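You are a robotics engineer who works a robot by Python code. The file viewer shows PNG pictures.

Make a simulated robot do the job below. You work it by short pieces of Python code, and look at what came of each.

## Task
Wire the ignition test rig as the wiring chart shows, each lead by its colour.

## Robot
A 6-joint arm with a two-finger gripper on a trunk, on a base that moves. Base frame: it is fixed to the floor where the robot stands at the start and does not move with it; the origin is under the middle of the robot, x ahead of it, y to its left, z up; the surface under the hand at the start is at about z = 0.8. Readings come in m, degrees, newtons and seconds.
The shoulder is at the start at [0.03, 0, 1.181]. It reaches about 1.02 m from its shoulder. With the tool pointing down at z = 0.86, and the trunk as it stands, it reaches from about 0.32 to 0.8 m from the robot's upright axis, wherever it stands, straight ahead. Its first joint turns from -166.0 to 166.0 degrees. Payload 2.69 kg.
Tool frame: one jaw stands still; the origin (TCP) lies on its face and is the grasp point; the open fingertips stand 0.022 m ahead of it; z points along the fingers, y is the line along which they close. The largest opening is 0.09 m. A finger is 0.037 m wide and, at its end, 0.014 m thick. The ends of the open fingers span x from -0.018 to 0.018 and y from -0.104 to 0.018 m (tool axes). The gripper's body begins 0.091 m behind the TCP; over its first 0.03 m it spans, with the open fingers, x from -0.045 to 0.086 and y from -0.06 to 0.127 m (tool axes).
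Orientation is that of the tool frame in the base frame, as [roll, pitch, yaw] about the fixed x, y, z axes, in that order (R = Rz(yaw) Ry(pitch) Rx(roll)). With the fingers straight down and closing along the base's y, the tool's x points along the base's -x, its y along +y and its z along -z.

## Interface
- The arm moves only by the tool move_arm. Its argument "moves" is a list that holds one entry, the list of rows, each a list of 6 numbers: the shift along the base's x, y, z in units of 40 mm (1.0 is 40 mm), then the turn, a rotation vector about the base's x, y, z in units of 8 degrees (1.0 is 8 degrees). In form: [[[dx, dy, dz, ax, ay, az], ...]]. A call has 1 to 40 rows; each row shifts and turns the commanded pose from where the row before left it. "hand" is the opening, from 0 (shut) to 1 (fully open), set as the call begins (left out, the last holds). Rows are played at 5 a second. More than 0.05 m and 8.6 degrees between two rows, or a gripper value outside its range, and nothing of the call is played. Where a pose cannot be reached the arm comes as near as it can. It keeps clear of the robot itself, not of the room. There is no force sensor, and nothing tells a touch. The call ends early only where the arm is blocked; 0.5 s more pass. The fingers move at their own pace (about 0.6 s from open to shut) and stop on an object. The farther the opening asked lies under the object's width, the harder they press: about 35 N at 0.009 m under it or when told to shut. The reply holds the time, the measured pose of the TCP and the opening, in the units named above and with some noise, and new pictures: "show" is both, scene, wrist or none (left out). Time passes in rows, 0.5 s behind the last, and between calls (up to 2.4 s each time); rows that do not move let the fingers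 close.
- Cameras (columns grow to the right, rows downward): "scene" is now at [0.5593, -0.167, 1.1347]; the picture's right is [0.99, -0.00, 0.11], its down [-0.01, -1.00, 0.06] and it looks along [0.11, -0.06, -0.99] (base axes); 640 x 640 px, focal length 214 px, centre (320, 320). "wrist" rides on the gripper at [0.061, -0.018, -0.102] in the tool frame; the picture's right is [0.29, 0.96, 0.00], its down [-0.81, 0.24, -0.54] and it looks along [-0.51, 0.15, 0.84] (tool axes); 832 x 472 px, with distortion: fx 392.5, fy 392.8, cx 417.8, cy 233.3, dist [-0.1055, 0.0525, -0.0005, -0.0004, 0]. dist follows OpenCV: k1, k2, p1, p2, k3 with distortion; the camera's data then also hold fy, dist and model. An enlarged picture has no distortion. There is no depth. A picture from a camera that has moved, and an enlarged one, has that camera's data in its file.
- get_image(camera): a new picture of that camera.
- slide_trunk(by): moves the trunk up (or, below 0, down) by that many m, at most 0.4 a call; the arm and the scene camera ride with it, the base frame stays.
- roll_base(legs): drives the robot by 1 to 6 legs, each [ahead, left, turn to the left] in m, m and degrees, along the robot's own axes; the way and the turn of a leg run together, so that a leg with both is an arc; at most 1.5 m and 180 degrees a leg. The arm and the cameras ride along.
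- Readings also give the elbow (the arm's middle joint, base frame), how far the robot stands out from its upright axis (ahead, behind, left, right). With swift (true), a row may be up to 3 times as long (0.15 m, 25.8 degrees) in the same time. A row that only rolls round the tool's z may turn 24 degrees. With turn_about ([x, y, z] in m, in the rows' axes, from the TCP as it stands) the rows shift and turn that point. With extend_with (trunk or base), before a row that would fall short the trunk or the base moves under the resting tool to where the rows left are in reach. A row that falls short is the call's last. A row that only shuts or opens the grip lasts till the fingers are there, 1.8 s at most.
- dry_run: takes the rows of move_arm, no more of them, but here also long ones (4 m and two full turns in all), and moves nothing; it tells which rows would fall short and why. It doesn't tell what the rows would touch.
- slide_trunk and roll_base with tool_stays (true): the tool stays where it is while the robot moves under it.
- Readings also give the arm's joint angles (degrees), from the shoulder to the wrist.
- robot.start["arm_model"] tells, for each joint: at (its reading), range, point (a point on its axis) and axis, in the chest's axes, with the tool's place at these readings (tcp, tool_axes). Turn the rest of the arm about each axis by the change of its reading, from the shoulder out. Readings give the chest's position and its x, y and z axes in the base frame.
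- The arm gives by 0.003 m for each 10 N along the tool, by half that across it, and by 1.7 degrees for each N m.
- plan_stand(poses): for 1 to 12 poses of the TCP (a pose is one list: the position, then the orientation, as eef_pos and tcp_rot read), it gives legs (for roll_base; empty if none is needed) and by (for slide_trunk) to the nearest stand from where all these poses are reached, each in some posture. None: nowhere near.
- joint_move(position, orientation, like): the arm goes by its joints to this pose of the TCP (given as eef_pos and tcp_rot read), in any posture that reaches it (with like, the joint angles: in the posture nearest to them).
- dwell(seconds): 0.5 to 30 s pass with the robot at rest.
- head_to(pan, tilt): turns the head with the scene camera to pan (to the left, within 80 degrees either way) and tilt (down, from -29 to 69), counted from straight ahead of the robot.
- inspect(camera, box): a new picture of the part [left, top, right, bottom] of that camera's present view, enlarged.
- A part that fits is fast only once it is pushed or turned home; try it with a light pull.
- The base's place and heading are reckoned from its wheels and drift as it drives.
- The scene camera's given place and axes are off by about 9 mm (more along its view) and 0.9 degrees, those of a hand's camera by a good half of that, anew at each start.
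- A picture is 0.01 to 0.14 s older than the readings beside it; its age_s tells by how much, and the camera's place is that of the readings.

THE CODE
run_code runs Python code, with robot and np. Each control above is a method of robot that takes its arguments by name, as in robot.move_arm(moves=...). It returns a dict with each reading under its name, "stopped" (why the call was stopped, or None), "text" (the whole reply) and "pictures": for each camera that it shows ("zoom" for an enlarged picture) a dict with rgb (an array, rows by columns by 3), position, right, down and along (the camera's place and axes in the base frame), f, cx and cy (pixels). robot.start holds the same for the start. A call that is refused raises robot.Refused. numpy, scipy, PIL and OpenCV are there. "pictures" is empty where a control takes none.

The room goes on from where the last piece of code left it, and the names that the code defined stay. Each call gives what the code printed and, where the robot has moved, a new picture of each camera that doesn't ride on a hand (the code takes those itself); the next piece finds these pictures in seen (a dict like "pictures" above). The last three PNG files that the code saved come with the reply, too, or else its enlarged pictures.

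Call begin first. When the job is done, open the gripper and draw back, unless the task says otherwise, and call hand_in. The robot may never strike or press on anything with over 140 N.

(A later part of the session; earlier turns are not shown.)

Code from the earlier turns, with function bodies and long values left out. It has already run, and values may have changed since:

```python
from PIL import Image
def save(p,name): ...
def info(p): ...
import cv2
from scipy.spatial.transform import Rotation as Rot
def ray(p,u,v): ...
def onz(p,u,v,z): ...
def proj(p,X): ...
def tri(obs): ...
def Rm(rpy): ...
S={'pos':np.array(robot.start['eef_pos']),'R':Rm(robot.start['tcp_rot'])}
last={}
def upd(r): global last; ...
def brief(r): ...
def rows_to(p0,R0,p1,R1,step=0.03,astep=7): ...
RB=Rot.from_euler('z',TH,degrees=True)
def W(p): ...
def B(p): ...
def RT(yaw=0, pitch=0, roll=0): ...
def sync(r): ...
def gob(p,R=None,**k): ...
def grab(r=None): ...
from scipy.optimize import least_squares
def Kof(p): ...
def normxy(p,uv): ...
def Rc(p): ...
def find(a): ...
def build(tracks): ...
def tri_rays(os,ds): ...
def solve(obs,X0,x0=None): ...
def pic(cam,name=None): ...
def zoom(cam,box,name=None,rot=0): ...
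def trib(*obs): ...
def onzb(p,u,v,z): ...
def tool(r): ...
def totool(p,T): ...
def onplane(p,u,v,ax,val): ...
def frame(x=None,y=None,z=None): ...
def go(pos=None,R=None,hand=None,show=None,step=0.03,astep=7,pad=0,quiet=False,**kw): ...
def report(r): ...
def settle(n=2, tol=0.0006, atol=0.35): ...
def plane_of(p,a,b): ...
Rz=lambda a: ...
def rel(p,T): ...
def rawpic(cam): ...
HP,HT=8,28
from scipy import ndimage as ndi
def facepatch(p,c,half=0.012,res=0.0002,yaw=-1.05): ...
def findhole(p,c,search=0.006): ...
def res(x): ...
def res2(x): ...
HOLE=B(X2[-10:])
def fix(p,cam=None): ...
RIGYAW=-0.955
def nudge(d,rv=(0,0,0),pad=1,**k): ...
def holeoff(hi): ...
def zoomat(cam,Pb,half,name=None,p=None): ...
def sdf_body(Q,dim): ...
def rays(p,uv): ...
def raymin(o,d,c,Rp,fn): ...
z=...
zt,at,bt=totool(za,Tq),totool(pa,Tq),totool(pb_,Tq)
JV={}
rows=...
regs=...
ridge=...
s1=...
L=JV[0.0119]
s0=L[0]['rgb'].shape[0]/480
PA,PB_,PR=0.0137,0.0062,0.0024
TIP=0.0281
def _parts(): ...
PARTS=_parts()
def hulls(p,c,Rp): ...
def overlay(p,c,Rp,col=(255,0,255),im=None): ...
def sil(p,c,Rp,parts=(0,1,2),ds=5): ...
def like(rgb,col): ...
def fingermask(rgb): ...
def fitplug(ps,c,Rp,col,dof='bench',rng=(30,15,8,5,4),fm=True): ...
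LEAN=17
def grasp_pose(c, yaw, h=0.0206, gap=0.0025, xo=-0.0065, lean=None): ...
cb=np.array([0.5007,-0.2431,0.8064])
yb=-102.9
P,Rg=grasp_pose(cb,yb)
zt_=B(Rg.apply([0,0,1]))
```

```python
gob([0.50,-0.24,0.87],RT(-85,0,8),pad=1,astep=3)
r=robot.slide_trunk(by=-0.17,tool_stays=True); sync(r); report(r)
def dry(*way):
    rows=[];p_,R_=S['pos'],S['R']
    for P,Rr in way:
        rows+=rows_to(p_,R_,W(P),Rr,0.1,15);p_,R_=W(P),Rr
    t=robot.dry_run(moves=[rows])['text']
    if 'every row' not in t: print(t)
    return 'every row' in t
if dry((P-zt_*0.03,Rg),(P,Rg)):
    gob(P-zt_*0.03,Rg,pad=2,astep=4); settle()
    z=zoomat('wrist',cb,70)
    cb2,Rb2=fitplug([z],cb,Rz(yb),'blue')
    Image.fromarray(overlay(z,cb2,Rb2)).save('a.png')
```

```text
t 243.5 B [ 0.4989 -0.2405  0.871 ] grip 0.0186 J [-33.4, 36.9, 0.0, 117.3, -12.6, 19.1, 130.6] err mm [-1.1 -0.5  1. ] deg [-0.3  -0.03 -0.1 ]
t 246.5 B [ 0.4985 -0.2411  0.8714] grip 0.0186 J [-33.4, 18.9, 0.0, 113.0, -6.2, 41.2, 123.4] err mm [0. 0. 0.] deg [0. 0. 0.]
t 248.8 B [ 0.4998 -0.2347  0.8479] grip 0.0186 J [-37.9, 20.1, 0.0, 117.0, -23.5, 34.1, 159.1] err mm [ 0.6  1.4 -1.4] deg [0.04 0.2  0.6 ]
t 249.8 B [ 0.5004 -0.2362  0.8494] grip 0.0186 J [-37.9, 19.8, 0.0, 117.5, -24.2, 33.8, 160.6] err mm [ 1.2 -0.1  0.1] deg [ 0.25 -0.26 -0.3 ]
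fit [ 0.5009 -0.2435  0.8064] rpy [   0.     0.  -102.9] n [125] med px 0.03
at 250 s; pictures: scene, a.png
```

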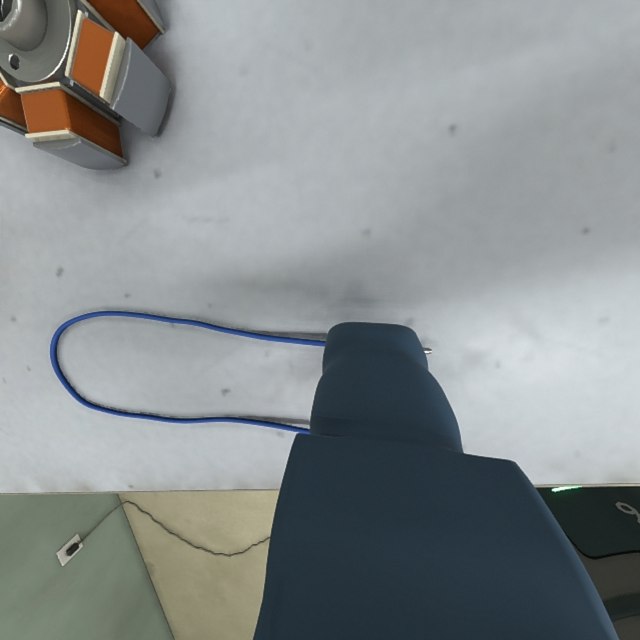

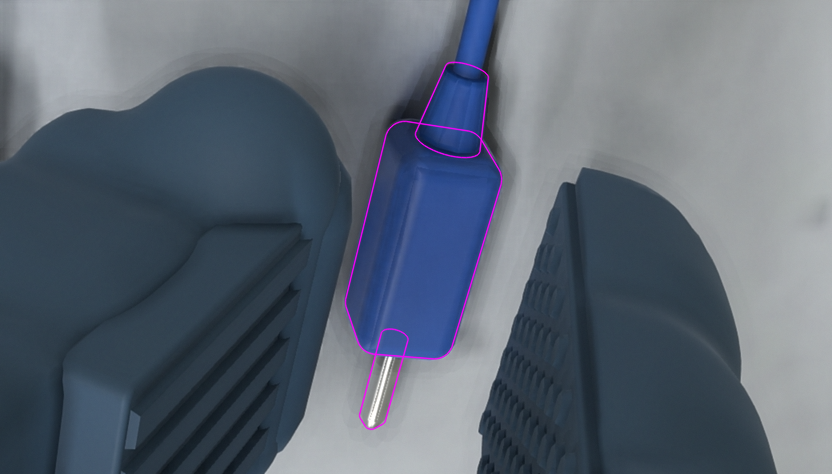

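```python
def intool(c,Rp):
    T=tool(last); ct=T[1].inv().apply(W(c)-T[0]); ax=T[1].inv().apply(W(Rp.apply([1,0,0])))
    print('in tool: centre mm',(ct*1000).round(1),'axis',ax.round(3),'tip',((ct+ax*TIP)*1000).round(1)); return ct,T[1].inv()*RB*Rp
P,Rg=grasp_pose(cb2,yb,h=0.0245,gap=0.002)
gob(P-zt_*0.008,Rg,pad=1,step=0.008); settle(1)
gob(P,Rg,pad=2,step=0.004)
z=zoomat('wrist',cb2,75)
cb3,Rb3=fitplug([z],cb2,Rb2,'blue'); intool(cb3,Rb3)
Image.fromarray(overlay(z,cb3,Rb3)).save('a.png')
```

```text
t 250.9 B [ 0.5027 -0.238   0.8302] grip 0.0186 J [-37.5, 21.8, 0.0, 117.9, -25.7, 31.5, 161.9] err mm [-1.2 -0.4 -2. ] deg [ 0.25 -0.26 -0.3 ]
t 251.4 B [ 0.5047 -0.2378  0.8333] grip 0.0186 J [-37.4, 21.7, 0.0, 117.7, -25.3, 31.7, 160.9] err mm [ 0.7 -0.2  1.1] deg [ 0.2  -0.04  0.3 ]
t 252.5 B [ 0.5077 -0.2381  0.826 ] grip 0.0186 J [-37.1, 22.7, 0.0, 117.6, -25.9, 30.8, 161.4] err mm [ 1.5 -0.   1.5] deg [ 0.2  -0.04  0.2 ]
fit [ 0.4998 -0.2427  0.8064] rpy [   0.    0. -103.] n [101] med px 0.42
in tool: centre mm [ -6.3 -12.1  16.8] axis [-1.    -0.004 -0.005] tip [-34.4 -12.2  16.6]
at 253 s; pictures: scene, a.png
```

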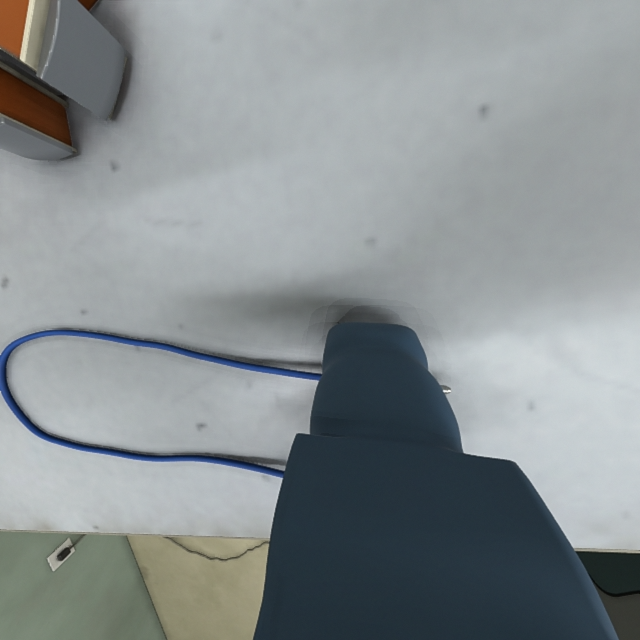

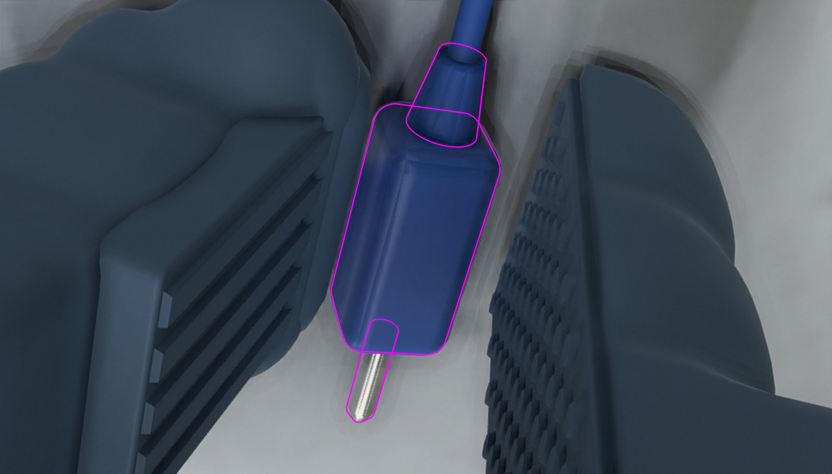

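```python
def tnudge(dt,**k): return nudge(B(S['R'].apply(dt)),**k)
r=tnudge([0,-0.0035,0.002],pad=2); report(r)
r=nudge([0,0,0],hand=0.168,pad=2); report(r)
r=nudge([0,0,-0.0025],pad=2); report(r)
z=zoomat('wrist',cb2,75); cb3,Rb3=fitplug([z],cb3,Rb3,'blue'); intool(cb3,Rb3); i1=overlay(z,cb3,Rb3)
r=nudge([0,0,0],hand=0.0,pad=3); report(r)
z=zoomat('wrist',cb2,75); cb4,Rb4=fitplug([z],cb3,Rb3,'blue'); ct,Rt=intool(cb4,Rb4)
Image.fromarray(np.hstack([i1[:,200:650],overlay(z,cb4,Rb4)[:,200:650]])).save('a.png')
```

```text
t 253.2 B [ 0.5043 -0.2378  0.8231] grip 0.0186 J [-37.4, 22.7, 0.0, 118.1, -26.3, 30.4, 162.2] err mm [ 0.8 -0.3  1.5] deg [ 0.2  -0.04  0.2 ]
t 254.0 B [ 0.5048 -0.2379  0.8232] grip 0.0144 J [-37.4, 22.8, 0.0, 117.9, -26.1, 30.7, 161.9] err mm [ 1.2 -0.4  1.6] deg [ 0.1  -0.02  0.2 ]
t 254.7 B [ 0.5043 -0.2375  0.821 ] grip 0.0144 J [-37.4, 23.0, 0.0, 118.0, -26.4, 30.4, 162.2] err mm [ 0.7 -0.   1.9] deg [ 0.1  -0.02  0.2 ]
fit [ 0.4987 -0.2438  0.8064] rpy [   0.     0.  -102.6] n [69] med px 0.5
in tool: centre mm [-7.4 -8.1 12.8] axis [-1.     0.002 -0.001] tip [-35.5  -8.1  12.7]
t 255.9 B [ 0.5041 -0.2375  0.8209] grip 0.0122 J [-37.4, 23.0, 0.0, 118.0, -26.5, 30.5, 162.4] err mm [0.5 0.  1.8] deg [0.  0.  0.2]
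fit [ 0.4991 -0.2441  0.8064] rpy [   0.     0.  -102.5] n [55] med px 0.52
in tool: centre mm [-7.6 -7.5 12.9] axis [-1.     0.003  0.001] tip [-35.7  -7.4  12.9]
at 256 s; pictures: scene, a.png
```

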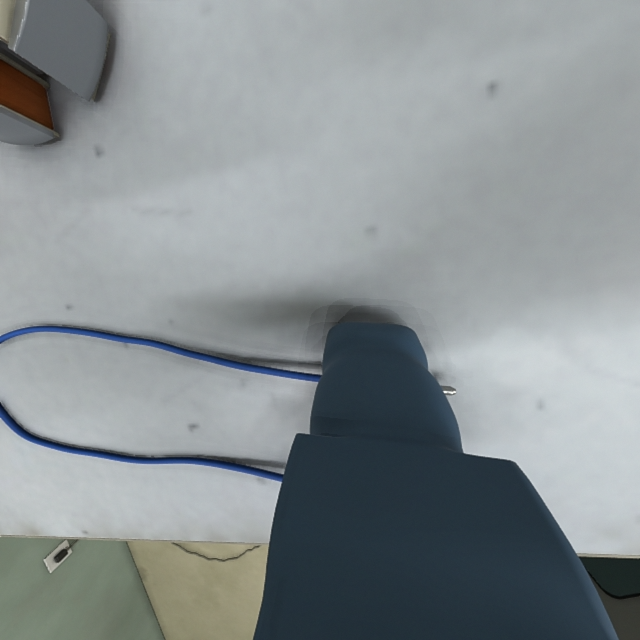

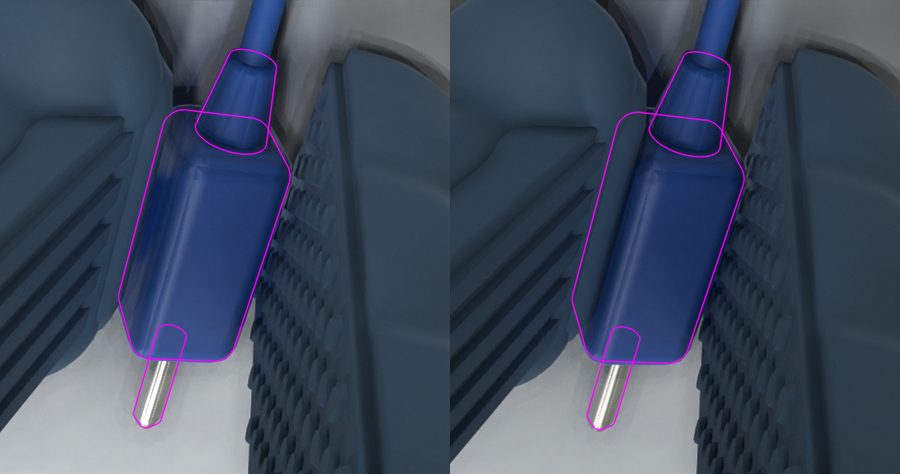

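```python
go(S['pos']+[0,0,0.045],step=0.01,pad=1)
gob([0.55,-0.30,0.88],RT(-60,0,5),step=0.015,astep=5,quiet=True)
gob([0.63,-0.40,0.88],RT(0,0,0),step=0.015,astep=5,pad=2)
def toworld(ct,Rt):
    T=tool(last); return B(T[0]+T[1].apply(ct)),RB.inv()*T[1]*Rt
def inhand(ct,Rt,col,name='a.png',fit=True):
    c,Rp=toworld(ct,Rt); a=Rp.apply([1,0,0])
    zw=zoomat('wrist',c+a*0.004,75); zs=zoomat('scene',c+a*0.02,54)
    if fit:
        c,Rp=fitplug([zw,zs],c,Rp,col,dof='free',rng=(20,10,6,4)); ct,Rt=intool(c,Rp)
    i2=cv2.resize(overlay(zs,c,Rp),(474,474),interpolation=cv2.INTER_AREA)
    Image.fromarray(np.hstack([overlay(zw,c,Rp)[:474,200:650],i2])).save(name)
    return ct,Rt,zw,zs
ct,Rt,zw,zs=inhand(ct,Rt,'blue')
```

```text
t 257.5 B [ 0.5041 -0.2366  0.8646] grip 0.0122 J [-37.5, 18.8, 0.0, 116.0, -22.4, 36.2, 157.6] err mm [0.5 0.9 0.5] deg [0.  0.  0.2]
t 263.5 B [ 0.632  -0.4004  0.8814] grip 0.0122 J [-10.3, 29.4, 0.0, 93.5, 0.0, 56.9, 10.5] err mm [ 2.  -0.4  1.4] deg [-0.  -0.1 -0. ]
fit [ 0.6399 -0.4087  0.8688] rpy [-22.   -0.1  -0.6] n [59, 0] med px 0.1
in tool: centre mm [-7.8 -8.2 12.6] axis [-1.    -0.011 -0.   ] tip [-35.9  -8.5  12.6]
at 264 s; pictures: scene, a.png
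```

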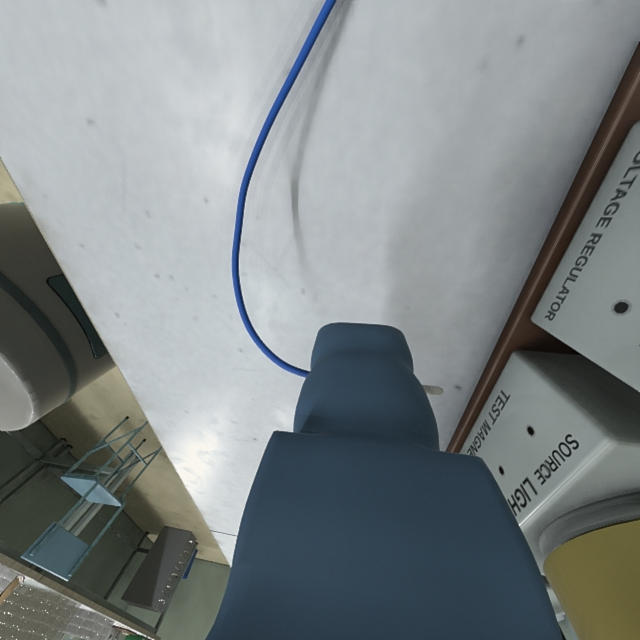

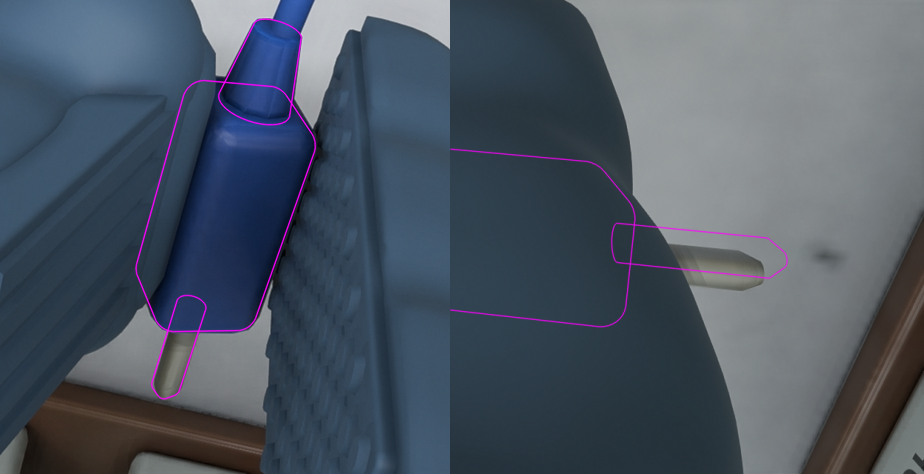

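```python
RI=RT(RIGYAW)
def tcp_for(tip_target,ct,Rt,R=None):
    R=S['R'] if R is None else R
    return np.array(tip_target)-B(R.apply(ct+Rt.apply([TIP,0,0])))
NIN=Rz(RIGYAW).apply([1,0,0]);UIN=Rz(RIGYAW).apply([0,1,0])
hi=6
gob(tcp_for(HOLE[hi]-NIN*0.03+[0,0,0.01],ct,Rt,RI),RI,step=0.015,quiet=True)
gob(tcp_for(HOLE[hi]-NIN*0.012,ct,Rt,RI),RI,step=0.01,pad=2)
def holecheck(p,his):
    for h in his:
        uv=proj(p,W(HOLE[h])); Hh,Ww=p['rgb'].shape[:2]
        if not(10<uv[0]<Ww-10 and 10<uv[1]<Hh-10): continue
        f_=findhole(p,HOLE[h])
        if f_ is None: continue
        o,d=rays(p,[f_[0]]);d=d[0];e=(o+d*((HOLE[h]-o)@d)-HOLE[h])*1000
        print(p['cam'],h,'perp err mm',e.round(2),'px',(f_[0]-uv).round(1))
pw=pic('wrist');holecheck(pw,range(3,9))
c,Rp=toworld(ct,Rt);tip=c+Rp.apply([TIP,0,0])
zw=zoomat('wrist',tip+NIN*0.004,40);T0=tool(last)
tl=[cv2.resize(overlay(zw,c,Rp)[:,179:653],(474,474))];ZS=[]
for pan,tilt in [(0,28),(-20,30)]:
    upd(robot.head_to(pan=pan,tilt=tilt)); ps=pic('scene');holecheck(ps,range(3,9))
    zs=zoomat('scene',tip+NIN*0.004,54);ZS.append(zs);tl.append(cv2.resize(overlay(zs,c,Rp),(474,474),interpolation=cv2.INTER_AREA))
Image.fromarray(np.hstack(tl)).save('a.png')
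```

```text
t 268.6 B [ 0.682  -0.5961  0.8611] grip 0.0122 J [8.6, 36.7, 0.0, 84.1, -0.2, 59.1, -7.8] err mm [1.7 0.8 1.9] deg [-0.1   0.1   0.46]
wrist 3 perp err mm [-0.06  0.68  0.86] px [2.1 1.6]
wrist 4 perp err mm [0.1  0.64 0.74] px [1.7 1.6]
wrist 6 perp err mm [0.48 0.42 0.49] px [0.6 1.9]
scene 5 perp err mm [-0.03 -0.1  -0.02] px [-0.2  0.4]
scene 6 perp err mm [-0.03 -0.06  0.04] px [-0.1  0.2]
scene 7 perp err mm [-0.06  0.04 -0.09] px [-0.2 -0.2]
at 271 s; pictures: scene, a.png
```

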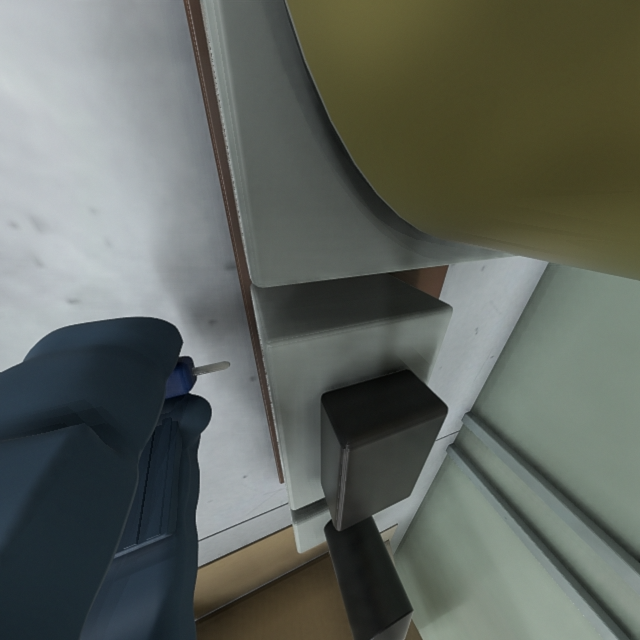

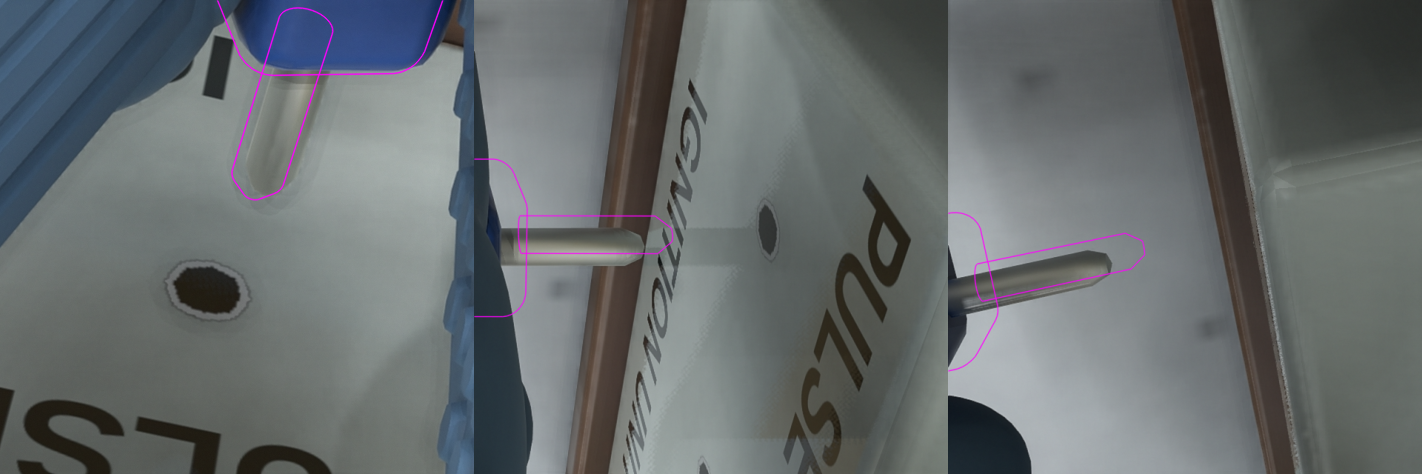

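```python
k=640/474
ob=[(zw,268+179,190),(ZS[0],169*k,246*k),(ZS[1],162*k,263*k)]
print(trib(*ob),trib(*ob[1:]),trib(*ob[:2]),'pred',tip,'hole',HOLE[hi])
print(trib((zw,208+179,290),(ZS[0],(768-474)*k,230*k)))
pw2=pic('wrist');print(pw2['raw']['position'],pw['raw']['position'],zw['raw']['position'],T0[0],last['eef_pos'])
holecheck(pw2,range(3,9))
T=tool(last);print(totool(pw2,T)['position'],totool(zw,T0)['position'],totool(ZS[0],T)['position'])
```

```text
(array([ 0.7149, -0.6042,  0.8508]), [0.0003, 0.0003, 0.0002]) (array([ 0.7148, -0.6047,  0.85  ]), [0.0001, 0.0001]) (array([ 0.7148, -0.6042,  0.851 ]), [0.0003, 0.0003]) pred [ 0.7178 -0.605   0.8484] hole [ 0.7281 -0.6062  0.8466]
(array([ 0.728 , -0.6059,  0.8472]), [0.0003, 0.0003])
[ 0.4622 -0.7413  0.9649] [ 0.4622 -0.7411  0.965 ] [ 0.4622 -0.7411  0.965 ] [ 0.5253 -0.7379  0.8611] [0.5253, -0.738, 0.861]
wrist 3 perp err mm [0.03 0.51 0.72] px [1.6 1.4]
wrist 4 perp err mm [0.16 0.47 0.63] px [1.2 1.5]
wrist 6 perp err mm [0.47 0.29 0.47] px [0.3 1.8]
[ 0.065  -0.0189 -0.103 ] [ 0.065  -0.0188 -0.103 ] [-0.0098  0.056  -0.056 ]
at 271 s; pictures: none, as the robot has not moved
```

```python
def holepx(z,c,search=0.005):
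    im,P,uv=facepatch(z,c,half=0.01,res=0.0001); g=im.astype(np.float32).mean(2); n=g.shape[0]//2
    yy,xx=np.mgrid[-36:37,-36:37]; rr=np.hypot(xx,yy)
    kk=-((rr<19)/np.sum(rr<19))+((rr>25)&(rr<35))/np.sum((rr>25)&(rr<35))
    sc=cv2.filter2D(g,-1,kk); s=int(search/0.0001)
    sub=sc[n-s:n+s+1,n-s:n+s+1]; iy,ix=np.unravel_index(sub.argmax(),sub.shape); iy+=n-s;ix+=n-s
    loc=g[iy-36:iy+37,ix-36:ix+37]; bg=np.median(loc[(rr>30)&(rr<36)]); fg=np.median(loc[rr<14])
    lab,_=ndi.label((loc<fg+0.4*(bg-fg))&(rr<29)); m=ndi.binary_fill_holes(lab==lab[36,36]) if lab[36,36] else rr<19
    cy=iy+yy[m].mean();cx=ix+xx[m].mean();d=2*np.sqrt(m.sum()/np.pi)*0.1
    return np.array([ndi.map_coordinates(uv[...,q].astype(float),[[cy],[cx]],order=1)[0] for q in(0,1)]),d,fg/bg
def withpose(z,ref):
    q=dict(z)
    for k in('position','right','down','along'): q[k]=ref[k]
    return q
REF={}
def tile(z,w=474): 
    im=z['rgb']; h=im.shape[0]; x0=(im.shape[1]-h)//2
    return cv2.resize(im[:,x0:x0+h],(w,w),interpolation=cv2.INTER_AREA)
def measure(hi,name=None,verbose=True):
    zw=zoomat('wrist',HOLE[hi]-NIN*0.004,40); zs=zoomat('scene',HOLE[hi]-NIN*0.004,54)
    a,da,qa=holepx(zw,HOLE[hi]); b,db,qb=holepx(zs,HOLE[hi])
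    Hh,e=tri([(withpose(zw,REF['w']),*a),(withpose(zs,REF['s']),*b)]); d=B(Hh)-REF['tip']
    d=np.array([d@NIN,d@UIN,d[2]])
    if verbose: print('hole-tip mm (gap,u,z)',(d*1000).round(2),'miss',e,'dia',round(da,1),round(db,1),'contrast',round(qa,2),round(qb,2))
    if name: Image.fromarray(np.hstack([tile(zw),tile(zs)])).save(name)
    return d
def rigvec(d): return d[0]*NIN+d[1]*UIN+np.array([0,0,d[2]])
def align(hi,gap=0.004,n=8,tol=0.0005,name='a.png'):
    for i in range(n):
        d=measure(hi,name); e=d-[gap,0,0]
        if abs(e[0])<0.0012 and np.hypot(e[1],e[2])<tol: break
        if i==n-1: break
        if abs(e[0])<0.0008: e[0]=0
        nudge(rigvec(e*(1.0 if i==0 else 0.8)),pad=3)
    return d
upd(robot.head_to(pan=0,tilt=28))
REF=dict(w=zw,s=ZS[0],tip=B(tri(ob[:2])[0]))
d=align(hi,0.0045)
```

```text
hole-tip mm (gap,u,z) [13.   -1.42 -3.35] miss [0.0002, 0.0002] dia 4.5 4.5 contrast 0.27 0.53
hole-tip mm (gap,u,z) [4.17 0.53 0.74] miss [0.0002, 0.0002] dia 4.5 4.4 contrast 0.34 0.62
hole-tip mm (gap,u,z) [ 4.13 -0.13  0.21] miss [0.0002, 0.0002] dia 4.4 4.5 contrast 0.33 0.62
at 274 s; pictures: scene, a.png
```

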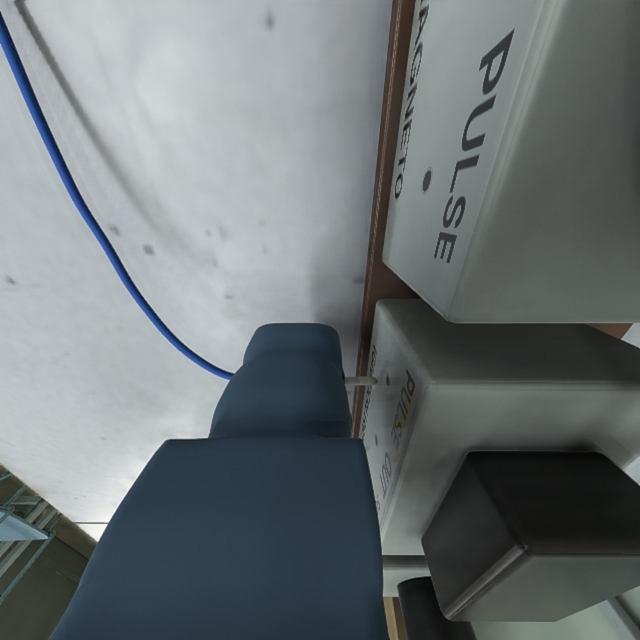

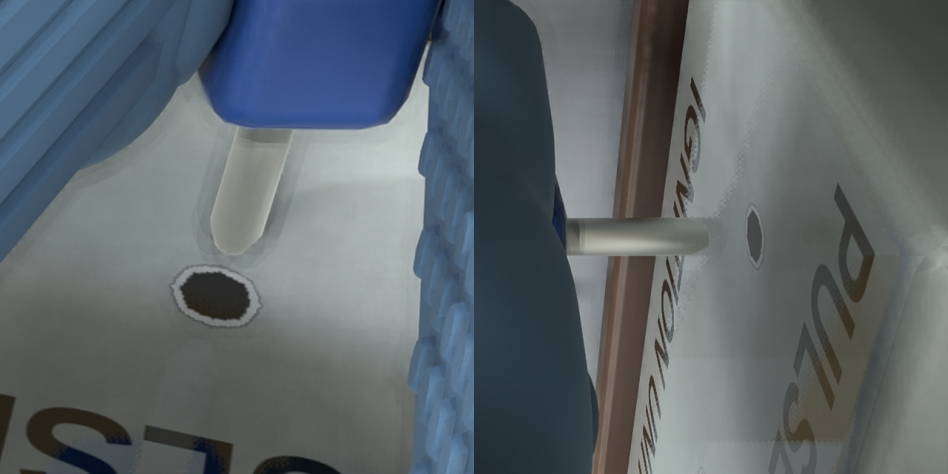

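```python
def look(hi,name='a.png',w=400):
    zw=zoomat('wrist',HOLE[hi]-NIN*0.004,40); zs=zoomat('scene',HOLE[hi]-NIN*0.004,54)
    im=np.hstack([tile(zw,w),tile(zs,w)])
    if name: Image.fromarray(im).save(name)
    return im
def advance(d,step=0.002,pad=2,**k):
    return go(S['pos']+W(NIN*d),step=step,pad=pad,**k)
report(last); p_al=B(last['eef_pos'])
r=advance(0.007); print((B(r['eef_pos'])-p_al)*1000)
im=look(hi)
```

```text
t 273.9 B [ 0.6904 -0.5983  0.858 ] grip 0.0122 J [8.7, 38.2, 0.0, 82.1, -0.2, 59.7, -7.8] err mm [ 1.7 -0.2  1.6] deg [-0.1   0.1   0.46]
t 275.2 B [ 0.697  -0.5978  0.8571] grip 0.0122 J [8.5, 39.1, 0.0, 80.5, -0.2, 60.4, -7.6] err mm [1.3 0.3 0.7] deg [-0.2   0.1   0.46]
[ 6.578   0.4363 -0.9   ]
at 275 s; pictures: scene, a.png
```

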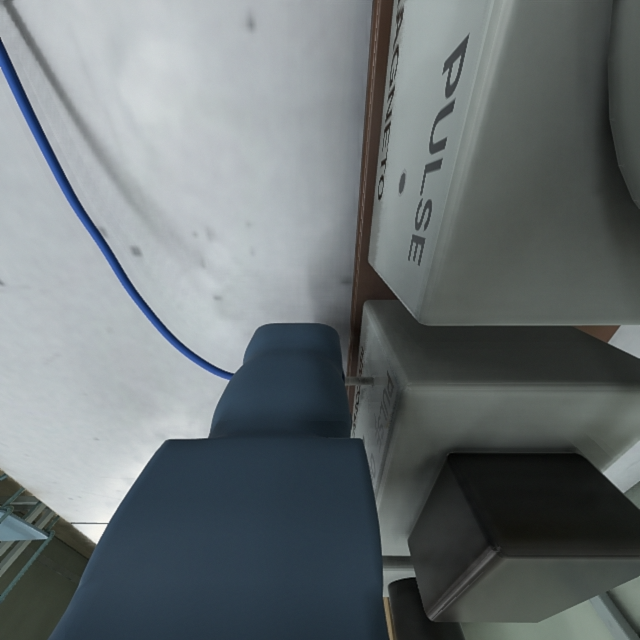

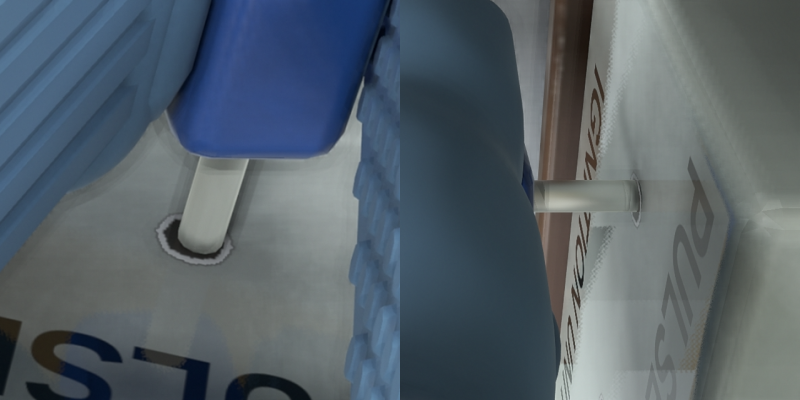

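```python
r=go(S['pos']+W(NIN*0.008-UIN*0.0004),step=0.002,pad=2); print((B(r['eef_pos'])-p_al)*1000)
im=look(hi)
```

```text
t 276.7 B [ 0.703  -0.5985  0.8574] grip 0.0122 J [8.5, 40.3, 0.0, 78.3, -0.2, 61.7, -7.6] err mm [-0.7  0.2  1. ] deg [0.01 0.6  0.45]
[12.5863 -0.1883 -0.6   ]
at 277 s; pictures: scene, a.png
```

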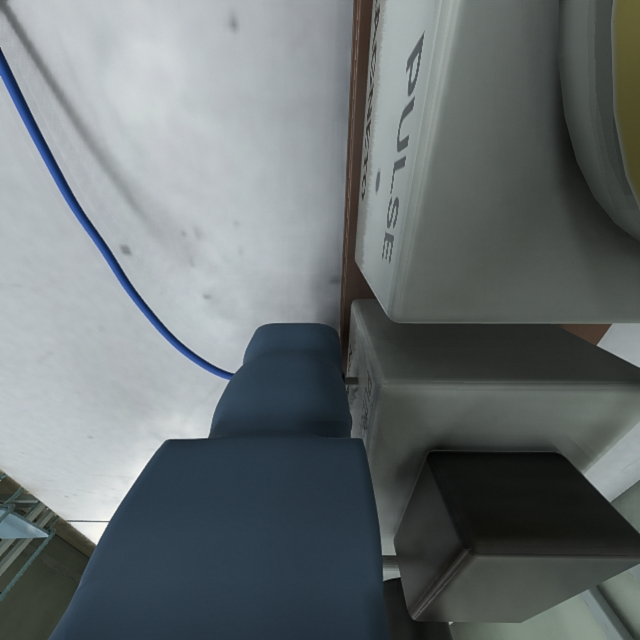

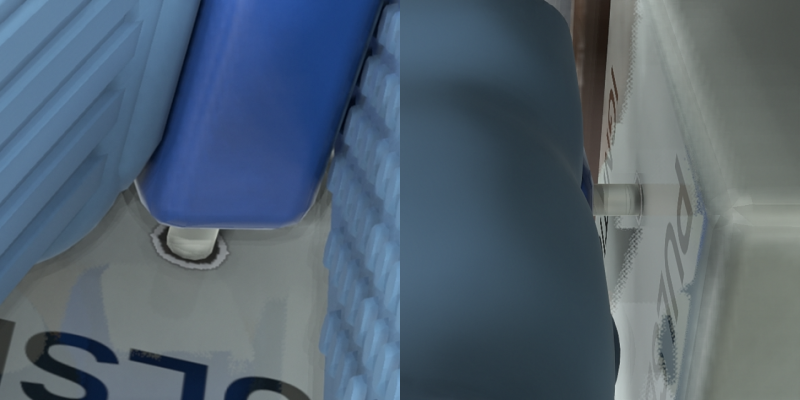

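```python
r=advance(0.007); print((B(r['eef_pos'])-p_al)*1000)
upd(robot.head_to(pan=-6,tilt=28))
im=look(hi)
```

```text
t 278.0 B [ 0.7093 -0.5982  0.8583] grip 0.0122 J [8.4, 41.2, 0.0, 76.7, -0.2, 62.6, -7.1] err mm [-1.4  0.6  1.9] deg [0.01 0.7  0.15]
[18.8956  0.0812  0.3   ]
at 279 s; pictures: scene, a.png
```

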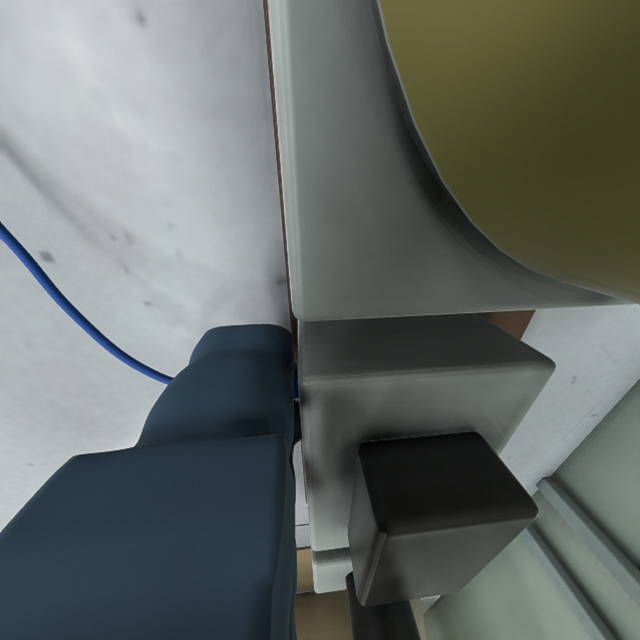

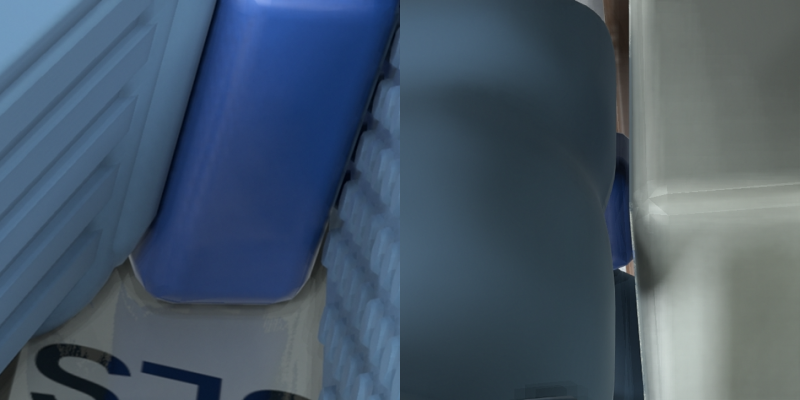

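```python
upd(robot.head_to(pan=-3,tilt=28))
r=advance(0.0025); print((B(r['eef_pos'])-p_al)*1000); i1=look(hi,None,300)
r=advance(-0.0055); print((B(r['eef_pos'])-p_al)*1000); i2=look(hi,None,300)
r=advance(-0.002); print((B(r['eef_pos'])-p_al)*1000); i3=look(hi,None,300)
Image.fromarray(np.vstack([i1,i2,i3])).save('a.png')
```

```text
t 281.0 B [ 0.7095 -0.5983  0.8584] grip 0.0122 J [8.4, 41.5, 0.0, 76.2, -0.2, 63.0, -7.3] err mm [-3.8  0.6  2. ] deg [0.11 0.9  0.15]
[19.016   0.0071  0.4   ]
t 282.1 B [ 0.7093 -0.5984  0.8582] grip 0.0122 J [8.5, 40.8, 0.0, 77.3, -0.1, 62.0, -7.5] err mm [1.6 0.3 1.8] deg [0.   0.2  0.35]
[18.8447 -0.1365  0.2   ]
t 283.0 B [ 0.7092 -0.5984  0.8581] grip 0.0122 J [8.5, 40.5, 0.0, 77.8, 0.0, 61.6, -7.7] err mm [3.5 0.3 1.7] deg [0.   0.1  0.55]
[18.7474 -0.1597  0.1   ]
at 283 s; pictures: scene, a.png
```

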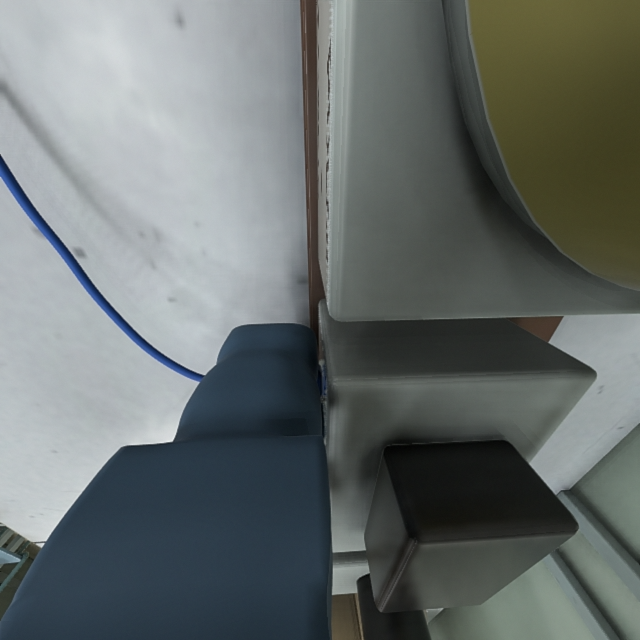

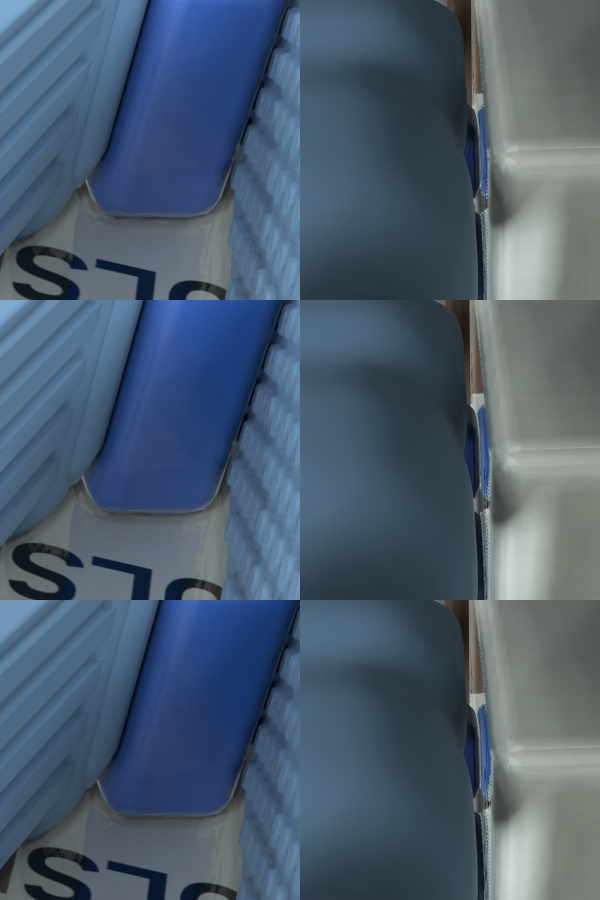

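```python
r=advance(0.006,quiet=True); r=advance(-0.0035,quiet=True)
def release(up=0.06):
    go(hand=0.2,pad=3,quiet=True)
    nudge(UIN*0.002-NIN*0.003,pad=1)
    go(S['pos']+W(np.array([0,0,0.02])-NIN*0.001),step=0.007,quiet=True)
    go(S['pos']+W(np.array([0,0,up-0.02])-NIN*0.02),step=0.015,pad=1)
release()
upd(robot.head_to(pan=0,tilt=0))
gob([0.60,-0.55,1.03],RT(),pad=1)
ps=pic('scene'); z=zoomat('wrist',HOLE[hi]-NIN*0.015,45,'a.png')
```

```text
t 289.1 B [ 0.685  -0.5944  0.9182] grip 0.0183 J [8.5, 34.2, 0.0, 79.2, 0.0, 66.7, -7.5] err mm [0.7 1.9 1.8] deg [0.1  0.3  0.25]
t 291.9 B [ 0.6    -0.5504  1.0317] grip 0.0183 J [4.9, 17.2, 0.0, 88.5, -0.1, 74.1, -4.8] err mm [-0.  -0.4  1.7] deg [-0.2 -0.   0.1]
at 292 s; pictures: scene, a.png
```

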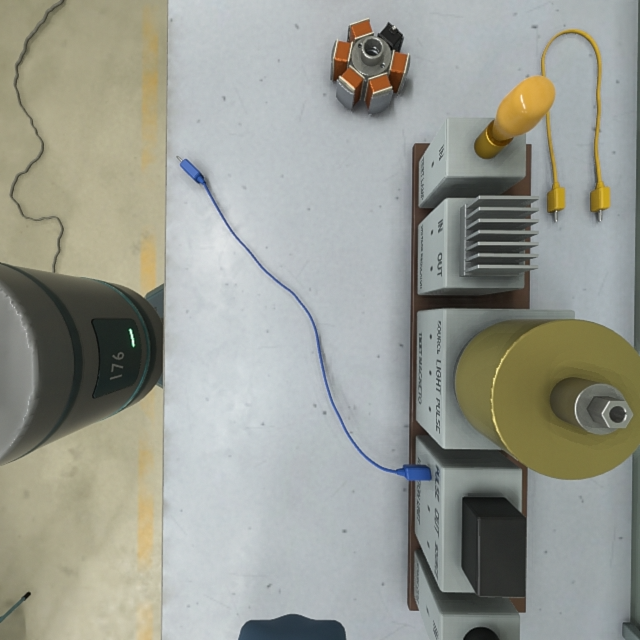

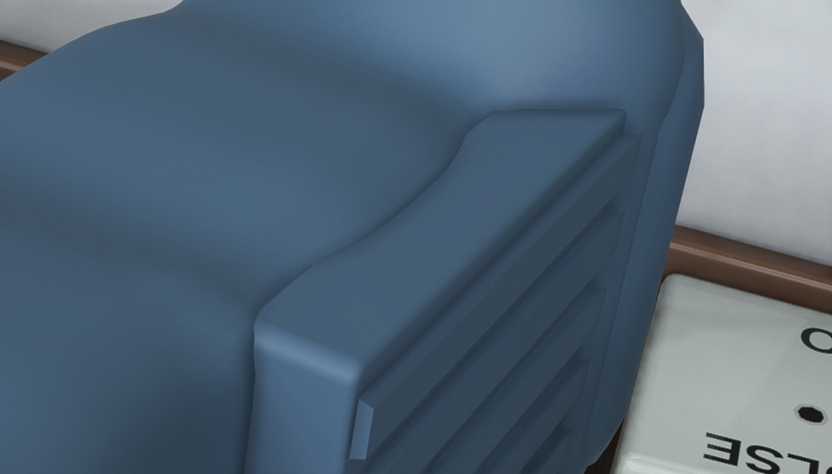

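```python
def plugguess(p,tip,boot,z=0.8064):
    a=onzb(p,*tip,z);b=onzb(p,*boot,z);d=(a-b)/np.linalg.norm(a-b)
    print('len',np.linalg.norm(a-b).round(4))
    return (a+b)/2-d*0.0028,np.degrees(np.arctan2(d[1],d[0]))
c0,y0=plugguess(ps,(177,157),(205,184));print(c0,y0)
def pregrasp(c0,y0,col,back=0.035,via=None,name='a.png'):
    P,Rg=grasp_pose(c0,y0); zt_=B(Rg.apply([0,0,1]))
    way=(via or [])+[(P-zt_*back,Rg)]
    if not dry(*way,(P,Rg)): raise RuntimeError('reach')
    for Pw,Rw in way[:-1]: gob(Pw,Rw,hand=0.21,astep=6,quiet=True)
    gob(*way[-1],hand=0.21,pad=3,astep=5,step=0.02)
    z=zoomat('wrist',c0,75)
    c,Rp=fitplug([z],c0,Rz(y0),col,rng=(45,25,12,6,4))
    Image.fromarray(overlay(z,c,Rp)).save(name)
    return c,Rp,z
c1,R1,z=pregrasp(c0,y0,'blue',via=[([0.52,-0.36,0.96],RT(60)),([0.45,-0.25,0.92],RT(125,0,8))])
upd(robot.head_to(pan=-22,tilt=25))
zs=zoomat('scene',c1,54)
Image.fromarray(np.hstack([overlay(z,c1,R1)[:474,179:653],tile(dict(rgb=overlay(zs,c1,R1)))])).save('a.png')
```

```text
len 0.0504
[ 0.4445 -0.2451  0.8064] 135.72319022566077
t 299.1 B [ 0.4523 -0.2473  0.855 ] grip 0.0183 J [-35.3, 27.1, 0.0, 104.0, -3.4, 65.4, -98.3] err mm [ 0.1 -0.9  0.9] deg [-0.07 -0.07  0.08]
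fit [ 0.4449 -0.2445  0.8064] rpy [  0.    0.  135.3] n [91] med px 0.0
at 300 s; pictures: scene, a.png
```

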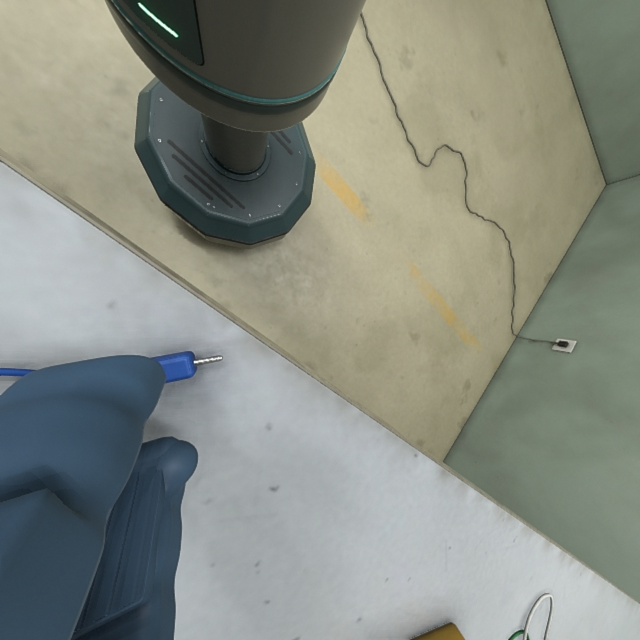

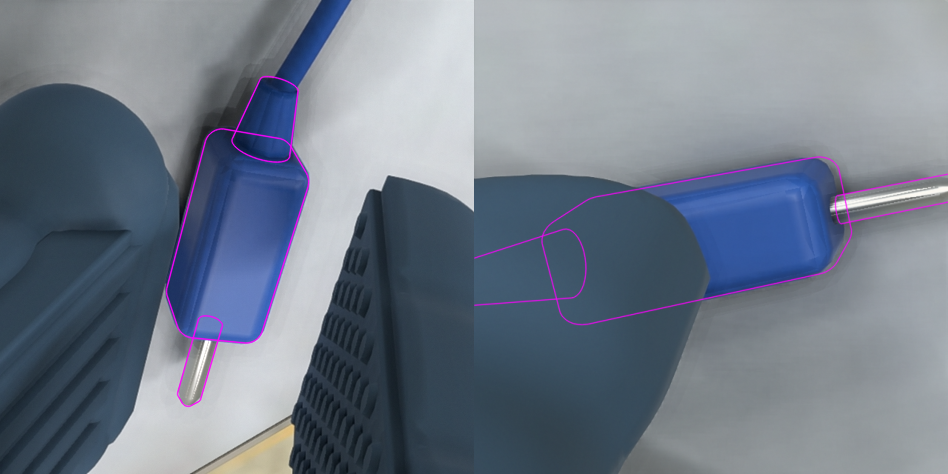

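```python
# tool pose that belongs to a wrist picture
_T=tool(upd(robot.move_arm(moves=[[[0]*6]*2],show='wrist'))); _w=fix(last['pictures']['wrist'])
WC_R=_T[1].inv()*Rot.from_matrix(Rc(_w)); WC_p=_T[1].inv().apply(_w['position']-_T[0]); print(WC_p)
def toolof(p):
    R=Rot.from_matrix(Rc(p))*WC_R.inv(); return p['position']-R.apply(WC_p),R
def intool(c,Rp,p,v=True):
    T=toolof(p); ct=T[1].inv().apply(W(c)-T[0]); ax=T[1].inv().apply(W(Rp.apply([1,0,0])))
    if v: print('   in tool: centre mm',(ct*1000).round(1),'axis',ax.round(3),'TCPz',round(T[0][2],4))
    return ct,T[1].inv()*RB*Rp
def toworld(ct,Rt,p=None):
    T=toolof(pic('wrist') if p is None else p); return B(T[0]+T[1].apply(ct)),RB.inv()*T[1]*Rt
def yawof(Rp): a=Rp.apply([1,0,0]); return np.degrees(np.arctan2(a[1],a[0]))
def grasp(c,Rp,col,xo=-0.008,name='a.png'):
    P,Rg=grasp_pose(c,yawof(Rp),h=0.0245,gap=0.002,xo=xo); zt_=B(Rg.apply([0,0,1]))
    gob(P-zt_*0.010,Rg,pad=3,step=0.008,quiet=True)
    for k in range(3):
        z=zoomat('wrist',c,75); c,Rp=fitplug([z],c,Rp,col,rng=(20,10,5,4)); ct,Rt=intool(c,Rp,z)
        e=ct-[xo,-0.0095,0.0265]
        if abs(e[0])<0.0015 and abs(e[1])<0.001: break
        tnudge(e,pad=3)
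    tnudge([0,0,0.005],pad=0); tnudge([0,0,ct[2]-0.005-0.0165],pad=3)
    z=zoomat('wrist',c,75); c,Rp=fitplug([z],c,Rp,col,rng=(20,10,5,4)); ct,Rt=intool(c,Rp,z); i0=overlay(z,c,Rp)
    e=ct-[xo,-0.0085,0.0152]; tnudge(np.clip(e,-0.004,0.004),pad=2)
    nudge([0,0,0],hand=0.168,pad=2)
    z=zoomat('wrist',c,75); c,Rp=fitplug([z],c,Rp,col,rng=(20,10,5,4)); ct,Rt=intool(c,Rp,z)
    dz=np.clip(toolof(z)[0][2]-0.8208,0,0.0035); r=nudge([0,0,-dz],pad=2); report(r)
    r=nudge([0,0,0],hand=0.0,pad=3); report(r)
    z=zoomat('wrist',c,75); c,Rp=fitplug([z],c,Rp,col,rng=(20,10,5,4)); ct,Rt=intool(c,Rp,z); i1=overlay(z,c,Rp)
    r=go(S['pos']+[0,0,0.03],step=0.008,pad=2)
    c,Rp=toworld(ct,Rt); z=zoomat('wrist',c,75); zs=zoomat('scene',c+Rp.apply([0.016,0,0]),54)
    Image.fromarray(np.hstack([i0[:474,220:620],i1[:474,220:620],overlay(z,c,Rp)[:474,220:620],tile(dict(rgb=overlay(zs,c,Rp)))])).save(name)
    return ct,Rt
ct,Rt=grasp(c1,R1,'blue')
```

```text
[ 0.0659 -0.0195 -0.1024]
fit [ 0.4456 -0.2439  0.8064] rpy [  0.    0.  135.2] n [113] med px 0.51
   in tool: centre mm [-8.3 -9.7 26.8] axis [-1.     0.     0.002] TCPz 0.8348
fit [ 0.4433 -0.244   0.8064] rpy [  0.    0.  135.3] n [118] med px 0.5
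   in tool: centre mm [-8.8 -9.9 17.4] axis [-1. -0. -0.] TCPz 0.826
fit [ 0.4439 -0.243   0.8064] rpy [  0.    0.  132.1] n [82] med px 1.03
   in tool: centre mm [-9.4 -9.6 16.5] axis [-0.999 -0.052 -0.015] TCPz 0.825
t 305.9 B [ 0.4477 -0.2532  0.8203] grip 0.0145 J [-35.0, 29.5, 0.0, 106.5, -3.5, 60.8, -97.9] err mm [ 0.1 -1.3  2.1] deg [-0.14  0.14  0.22]
t 307.3 B [ 0.4478 -0.2532  0.8203] grip 0.0121 J [-35.0, 29.6, 0.0, 106.3, -3.5, 61.1, -98.0] err mm [ 0.2 -1.3  2.1] deg [-0.21  0.21  0.12]
fit [ 0.4463 -0.2443  0.8064] rpy [  0.    0.  135.6] n [66] med px 0.66
   in tool: centre mm [-6.9 -8.5 10.8] axis [-1.     0.005  0.004] TCPz 0.8193
t 308.6 B [ 0.4485 -0.2514  0.8487] grip 0.0121 J [-35.1, 27.2, 0.0, 105.1, -3.3, 64.6, -98.2] err mm [0.9 0.5 0.5] deg [-0.14  0.14  0.12]
at 309 s; pictures: scene, a.png
```

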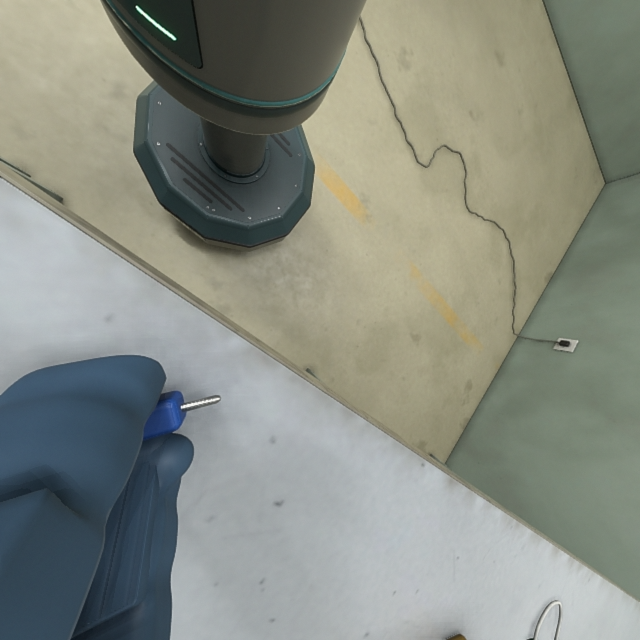

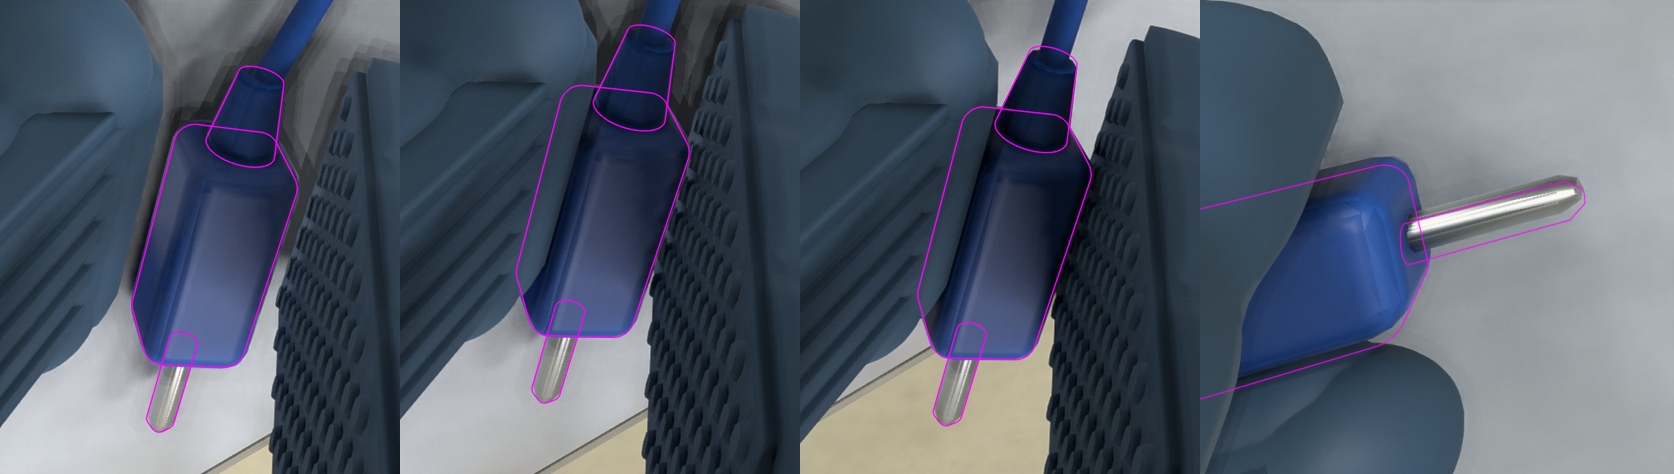

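```python
WC_p=np.array([0.0652,-0.019,-0.1025])
def present(hi,ct,Rt,via=(),name='a.png'):
    a=Rt.apply([1,0,0]); print('pin axis in tool',a.round(3))
    way=list(via)+[(tcp_for(HOLE[hi]-NIN*0.04+[0,0,0.035],ct,Rt,RI),RI),(tcp_for(HOLE[hi]-NIN*0.013,ct,Rt,RI),RI)]
    if not dry(*way): raise RuntimeError('reach')
    for Pw,Rw in way[:-1]: gob(Pw,Rw,step=0.015,astep=5,quiet=True)
    upd(robot.head_to(pan=0,tilt=28))
    gob(*way[-1],step=0.01,pad=4)
    return tipviews(ct,Rt,name)
def tipviews(ct,Rt,name='a.png'):
    c,Rp=toworld(ct,Rt);tip=c+Rp.apply([TIP,0,0])
    zw=zoomat('wrist',tip,40);zs=zoomat('scene',tip,54)
    def mk(z):
        im=z['rgb'].copy(); uv=proj(z,W(tip)); cv2.drawMarker(im,tuple(int(round(q)) for q in uv),(255,0,255),cv2.MARKER_CROSS,7,1); return tile(dict(rgb=im))
    Image.fromarray(np.hstack([mk(zw),mk(zs)])).save(name)
    x0=(zw['rgb'].shape[1]-zw['rgb'].shape[0])//2
    print('predicted tip in tiles',((proj(zw,W(tip))-[x0,0])*474/zw['rgb'].shape[0]).round(0),(proj(zs,W(tip))*474/640+[474,0]).round(0))
    REF.update(w=zw,s=zs)
def settip(a,b):
    zw,zs=REF['w'],REF['s'];x0=(zw['rgb'].shape[1]-zw['rgb'].shape[0])//2
    X,e=tri([(zw,*(np.array(a)*zw['rgb'].shape[0]/474+[x0,0])),(zs,*((np.array(b)-[474,0])*640/474))]); REF['tip']=B(X)
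    T=toolof(zw); print('tip in tool',(T[1].inv().apply(X-T[0])*1000).round(1),'miss',e)
hi=5
present(hi,ct,Rt,via=[([0.49,-0.33,0.875],RT(90,0,5)),([0.58,-0.46,0.88],RT(30))])
```

```text
pin axis in tool [-1.     0.005  0.004]
t 319.7 B [ 0.6808 -0.5274  0.8601] grip 0.0121 J [2.3, 35.9, 0.0, 85.8, 0.0, 58.3, -1.4] err mm [-0.6 -0.2  2.7] deg [-0.1   0.2   0.36]
predicted tip in tiles [242. 233.] [711. 238.]
at 320 s; pictures: scene, a.png
```

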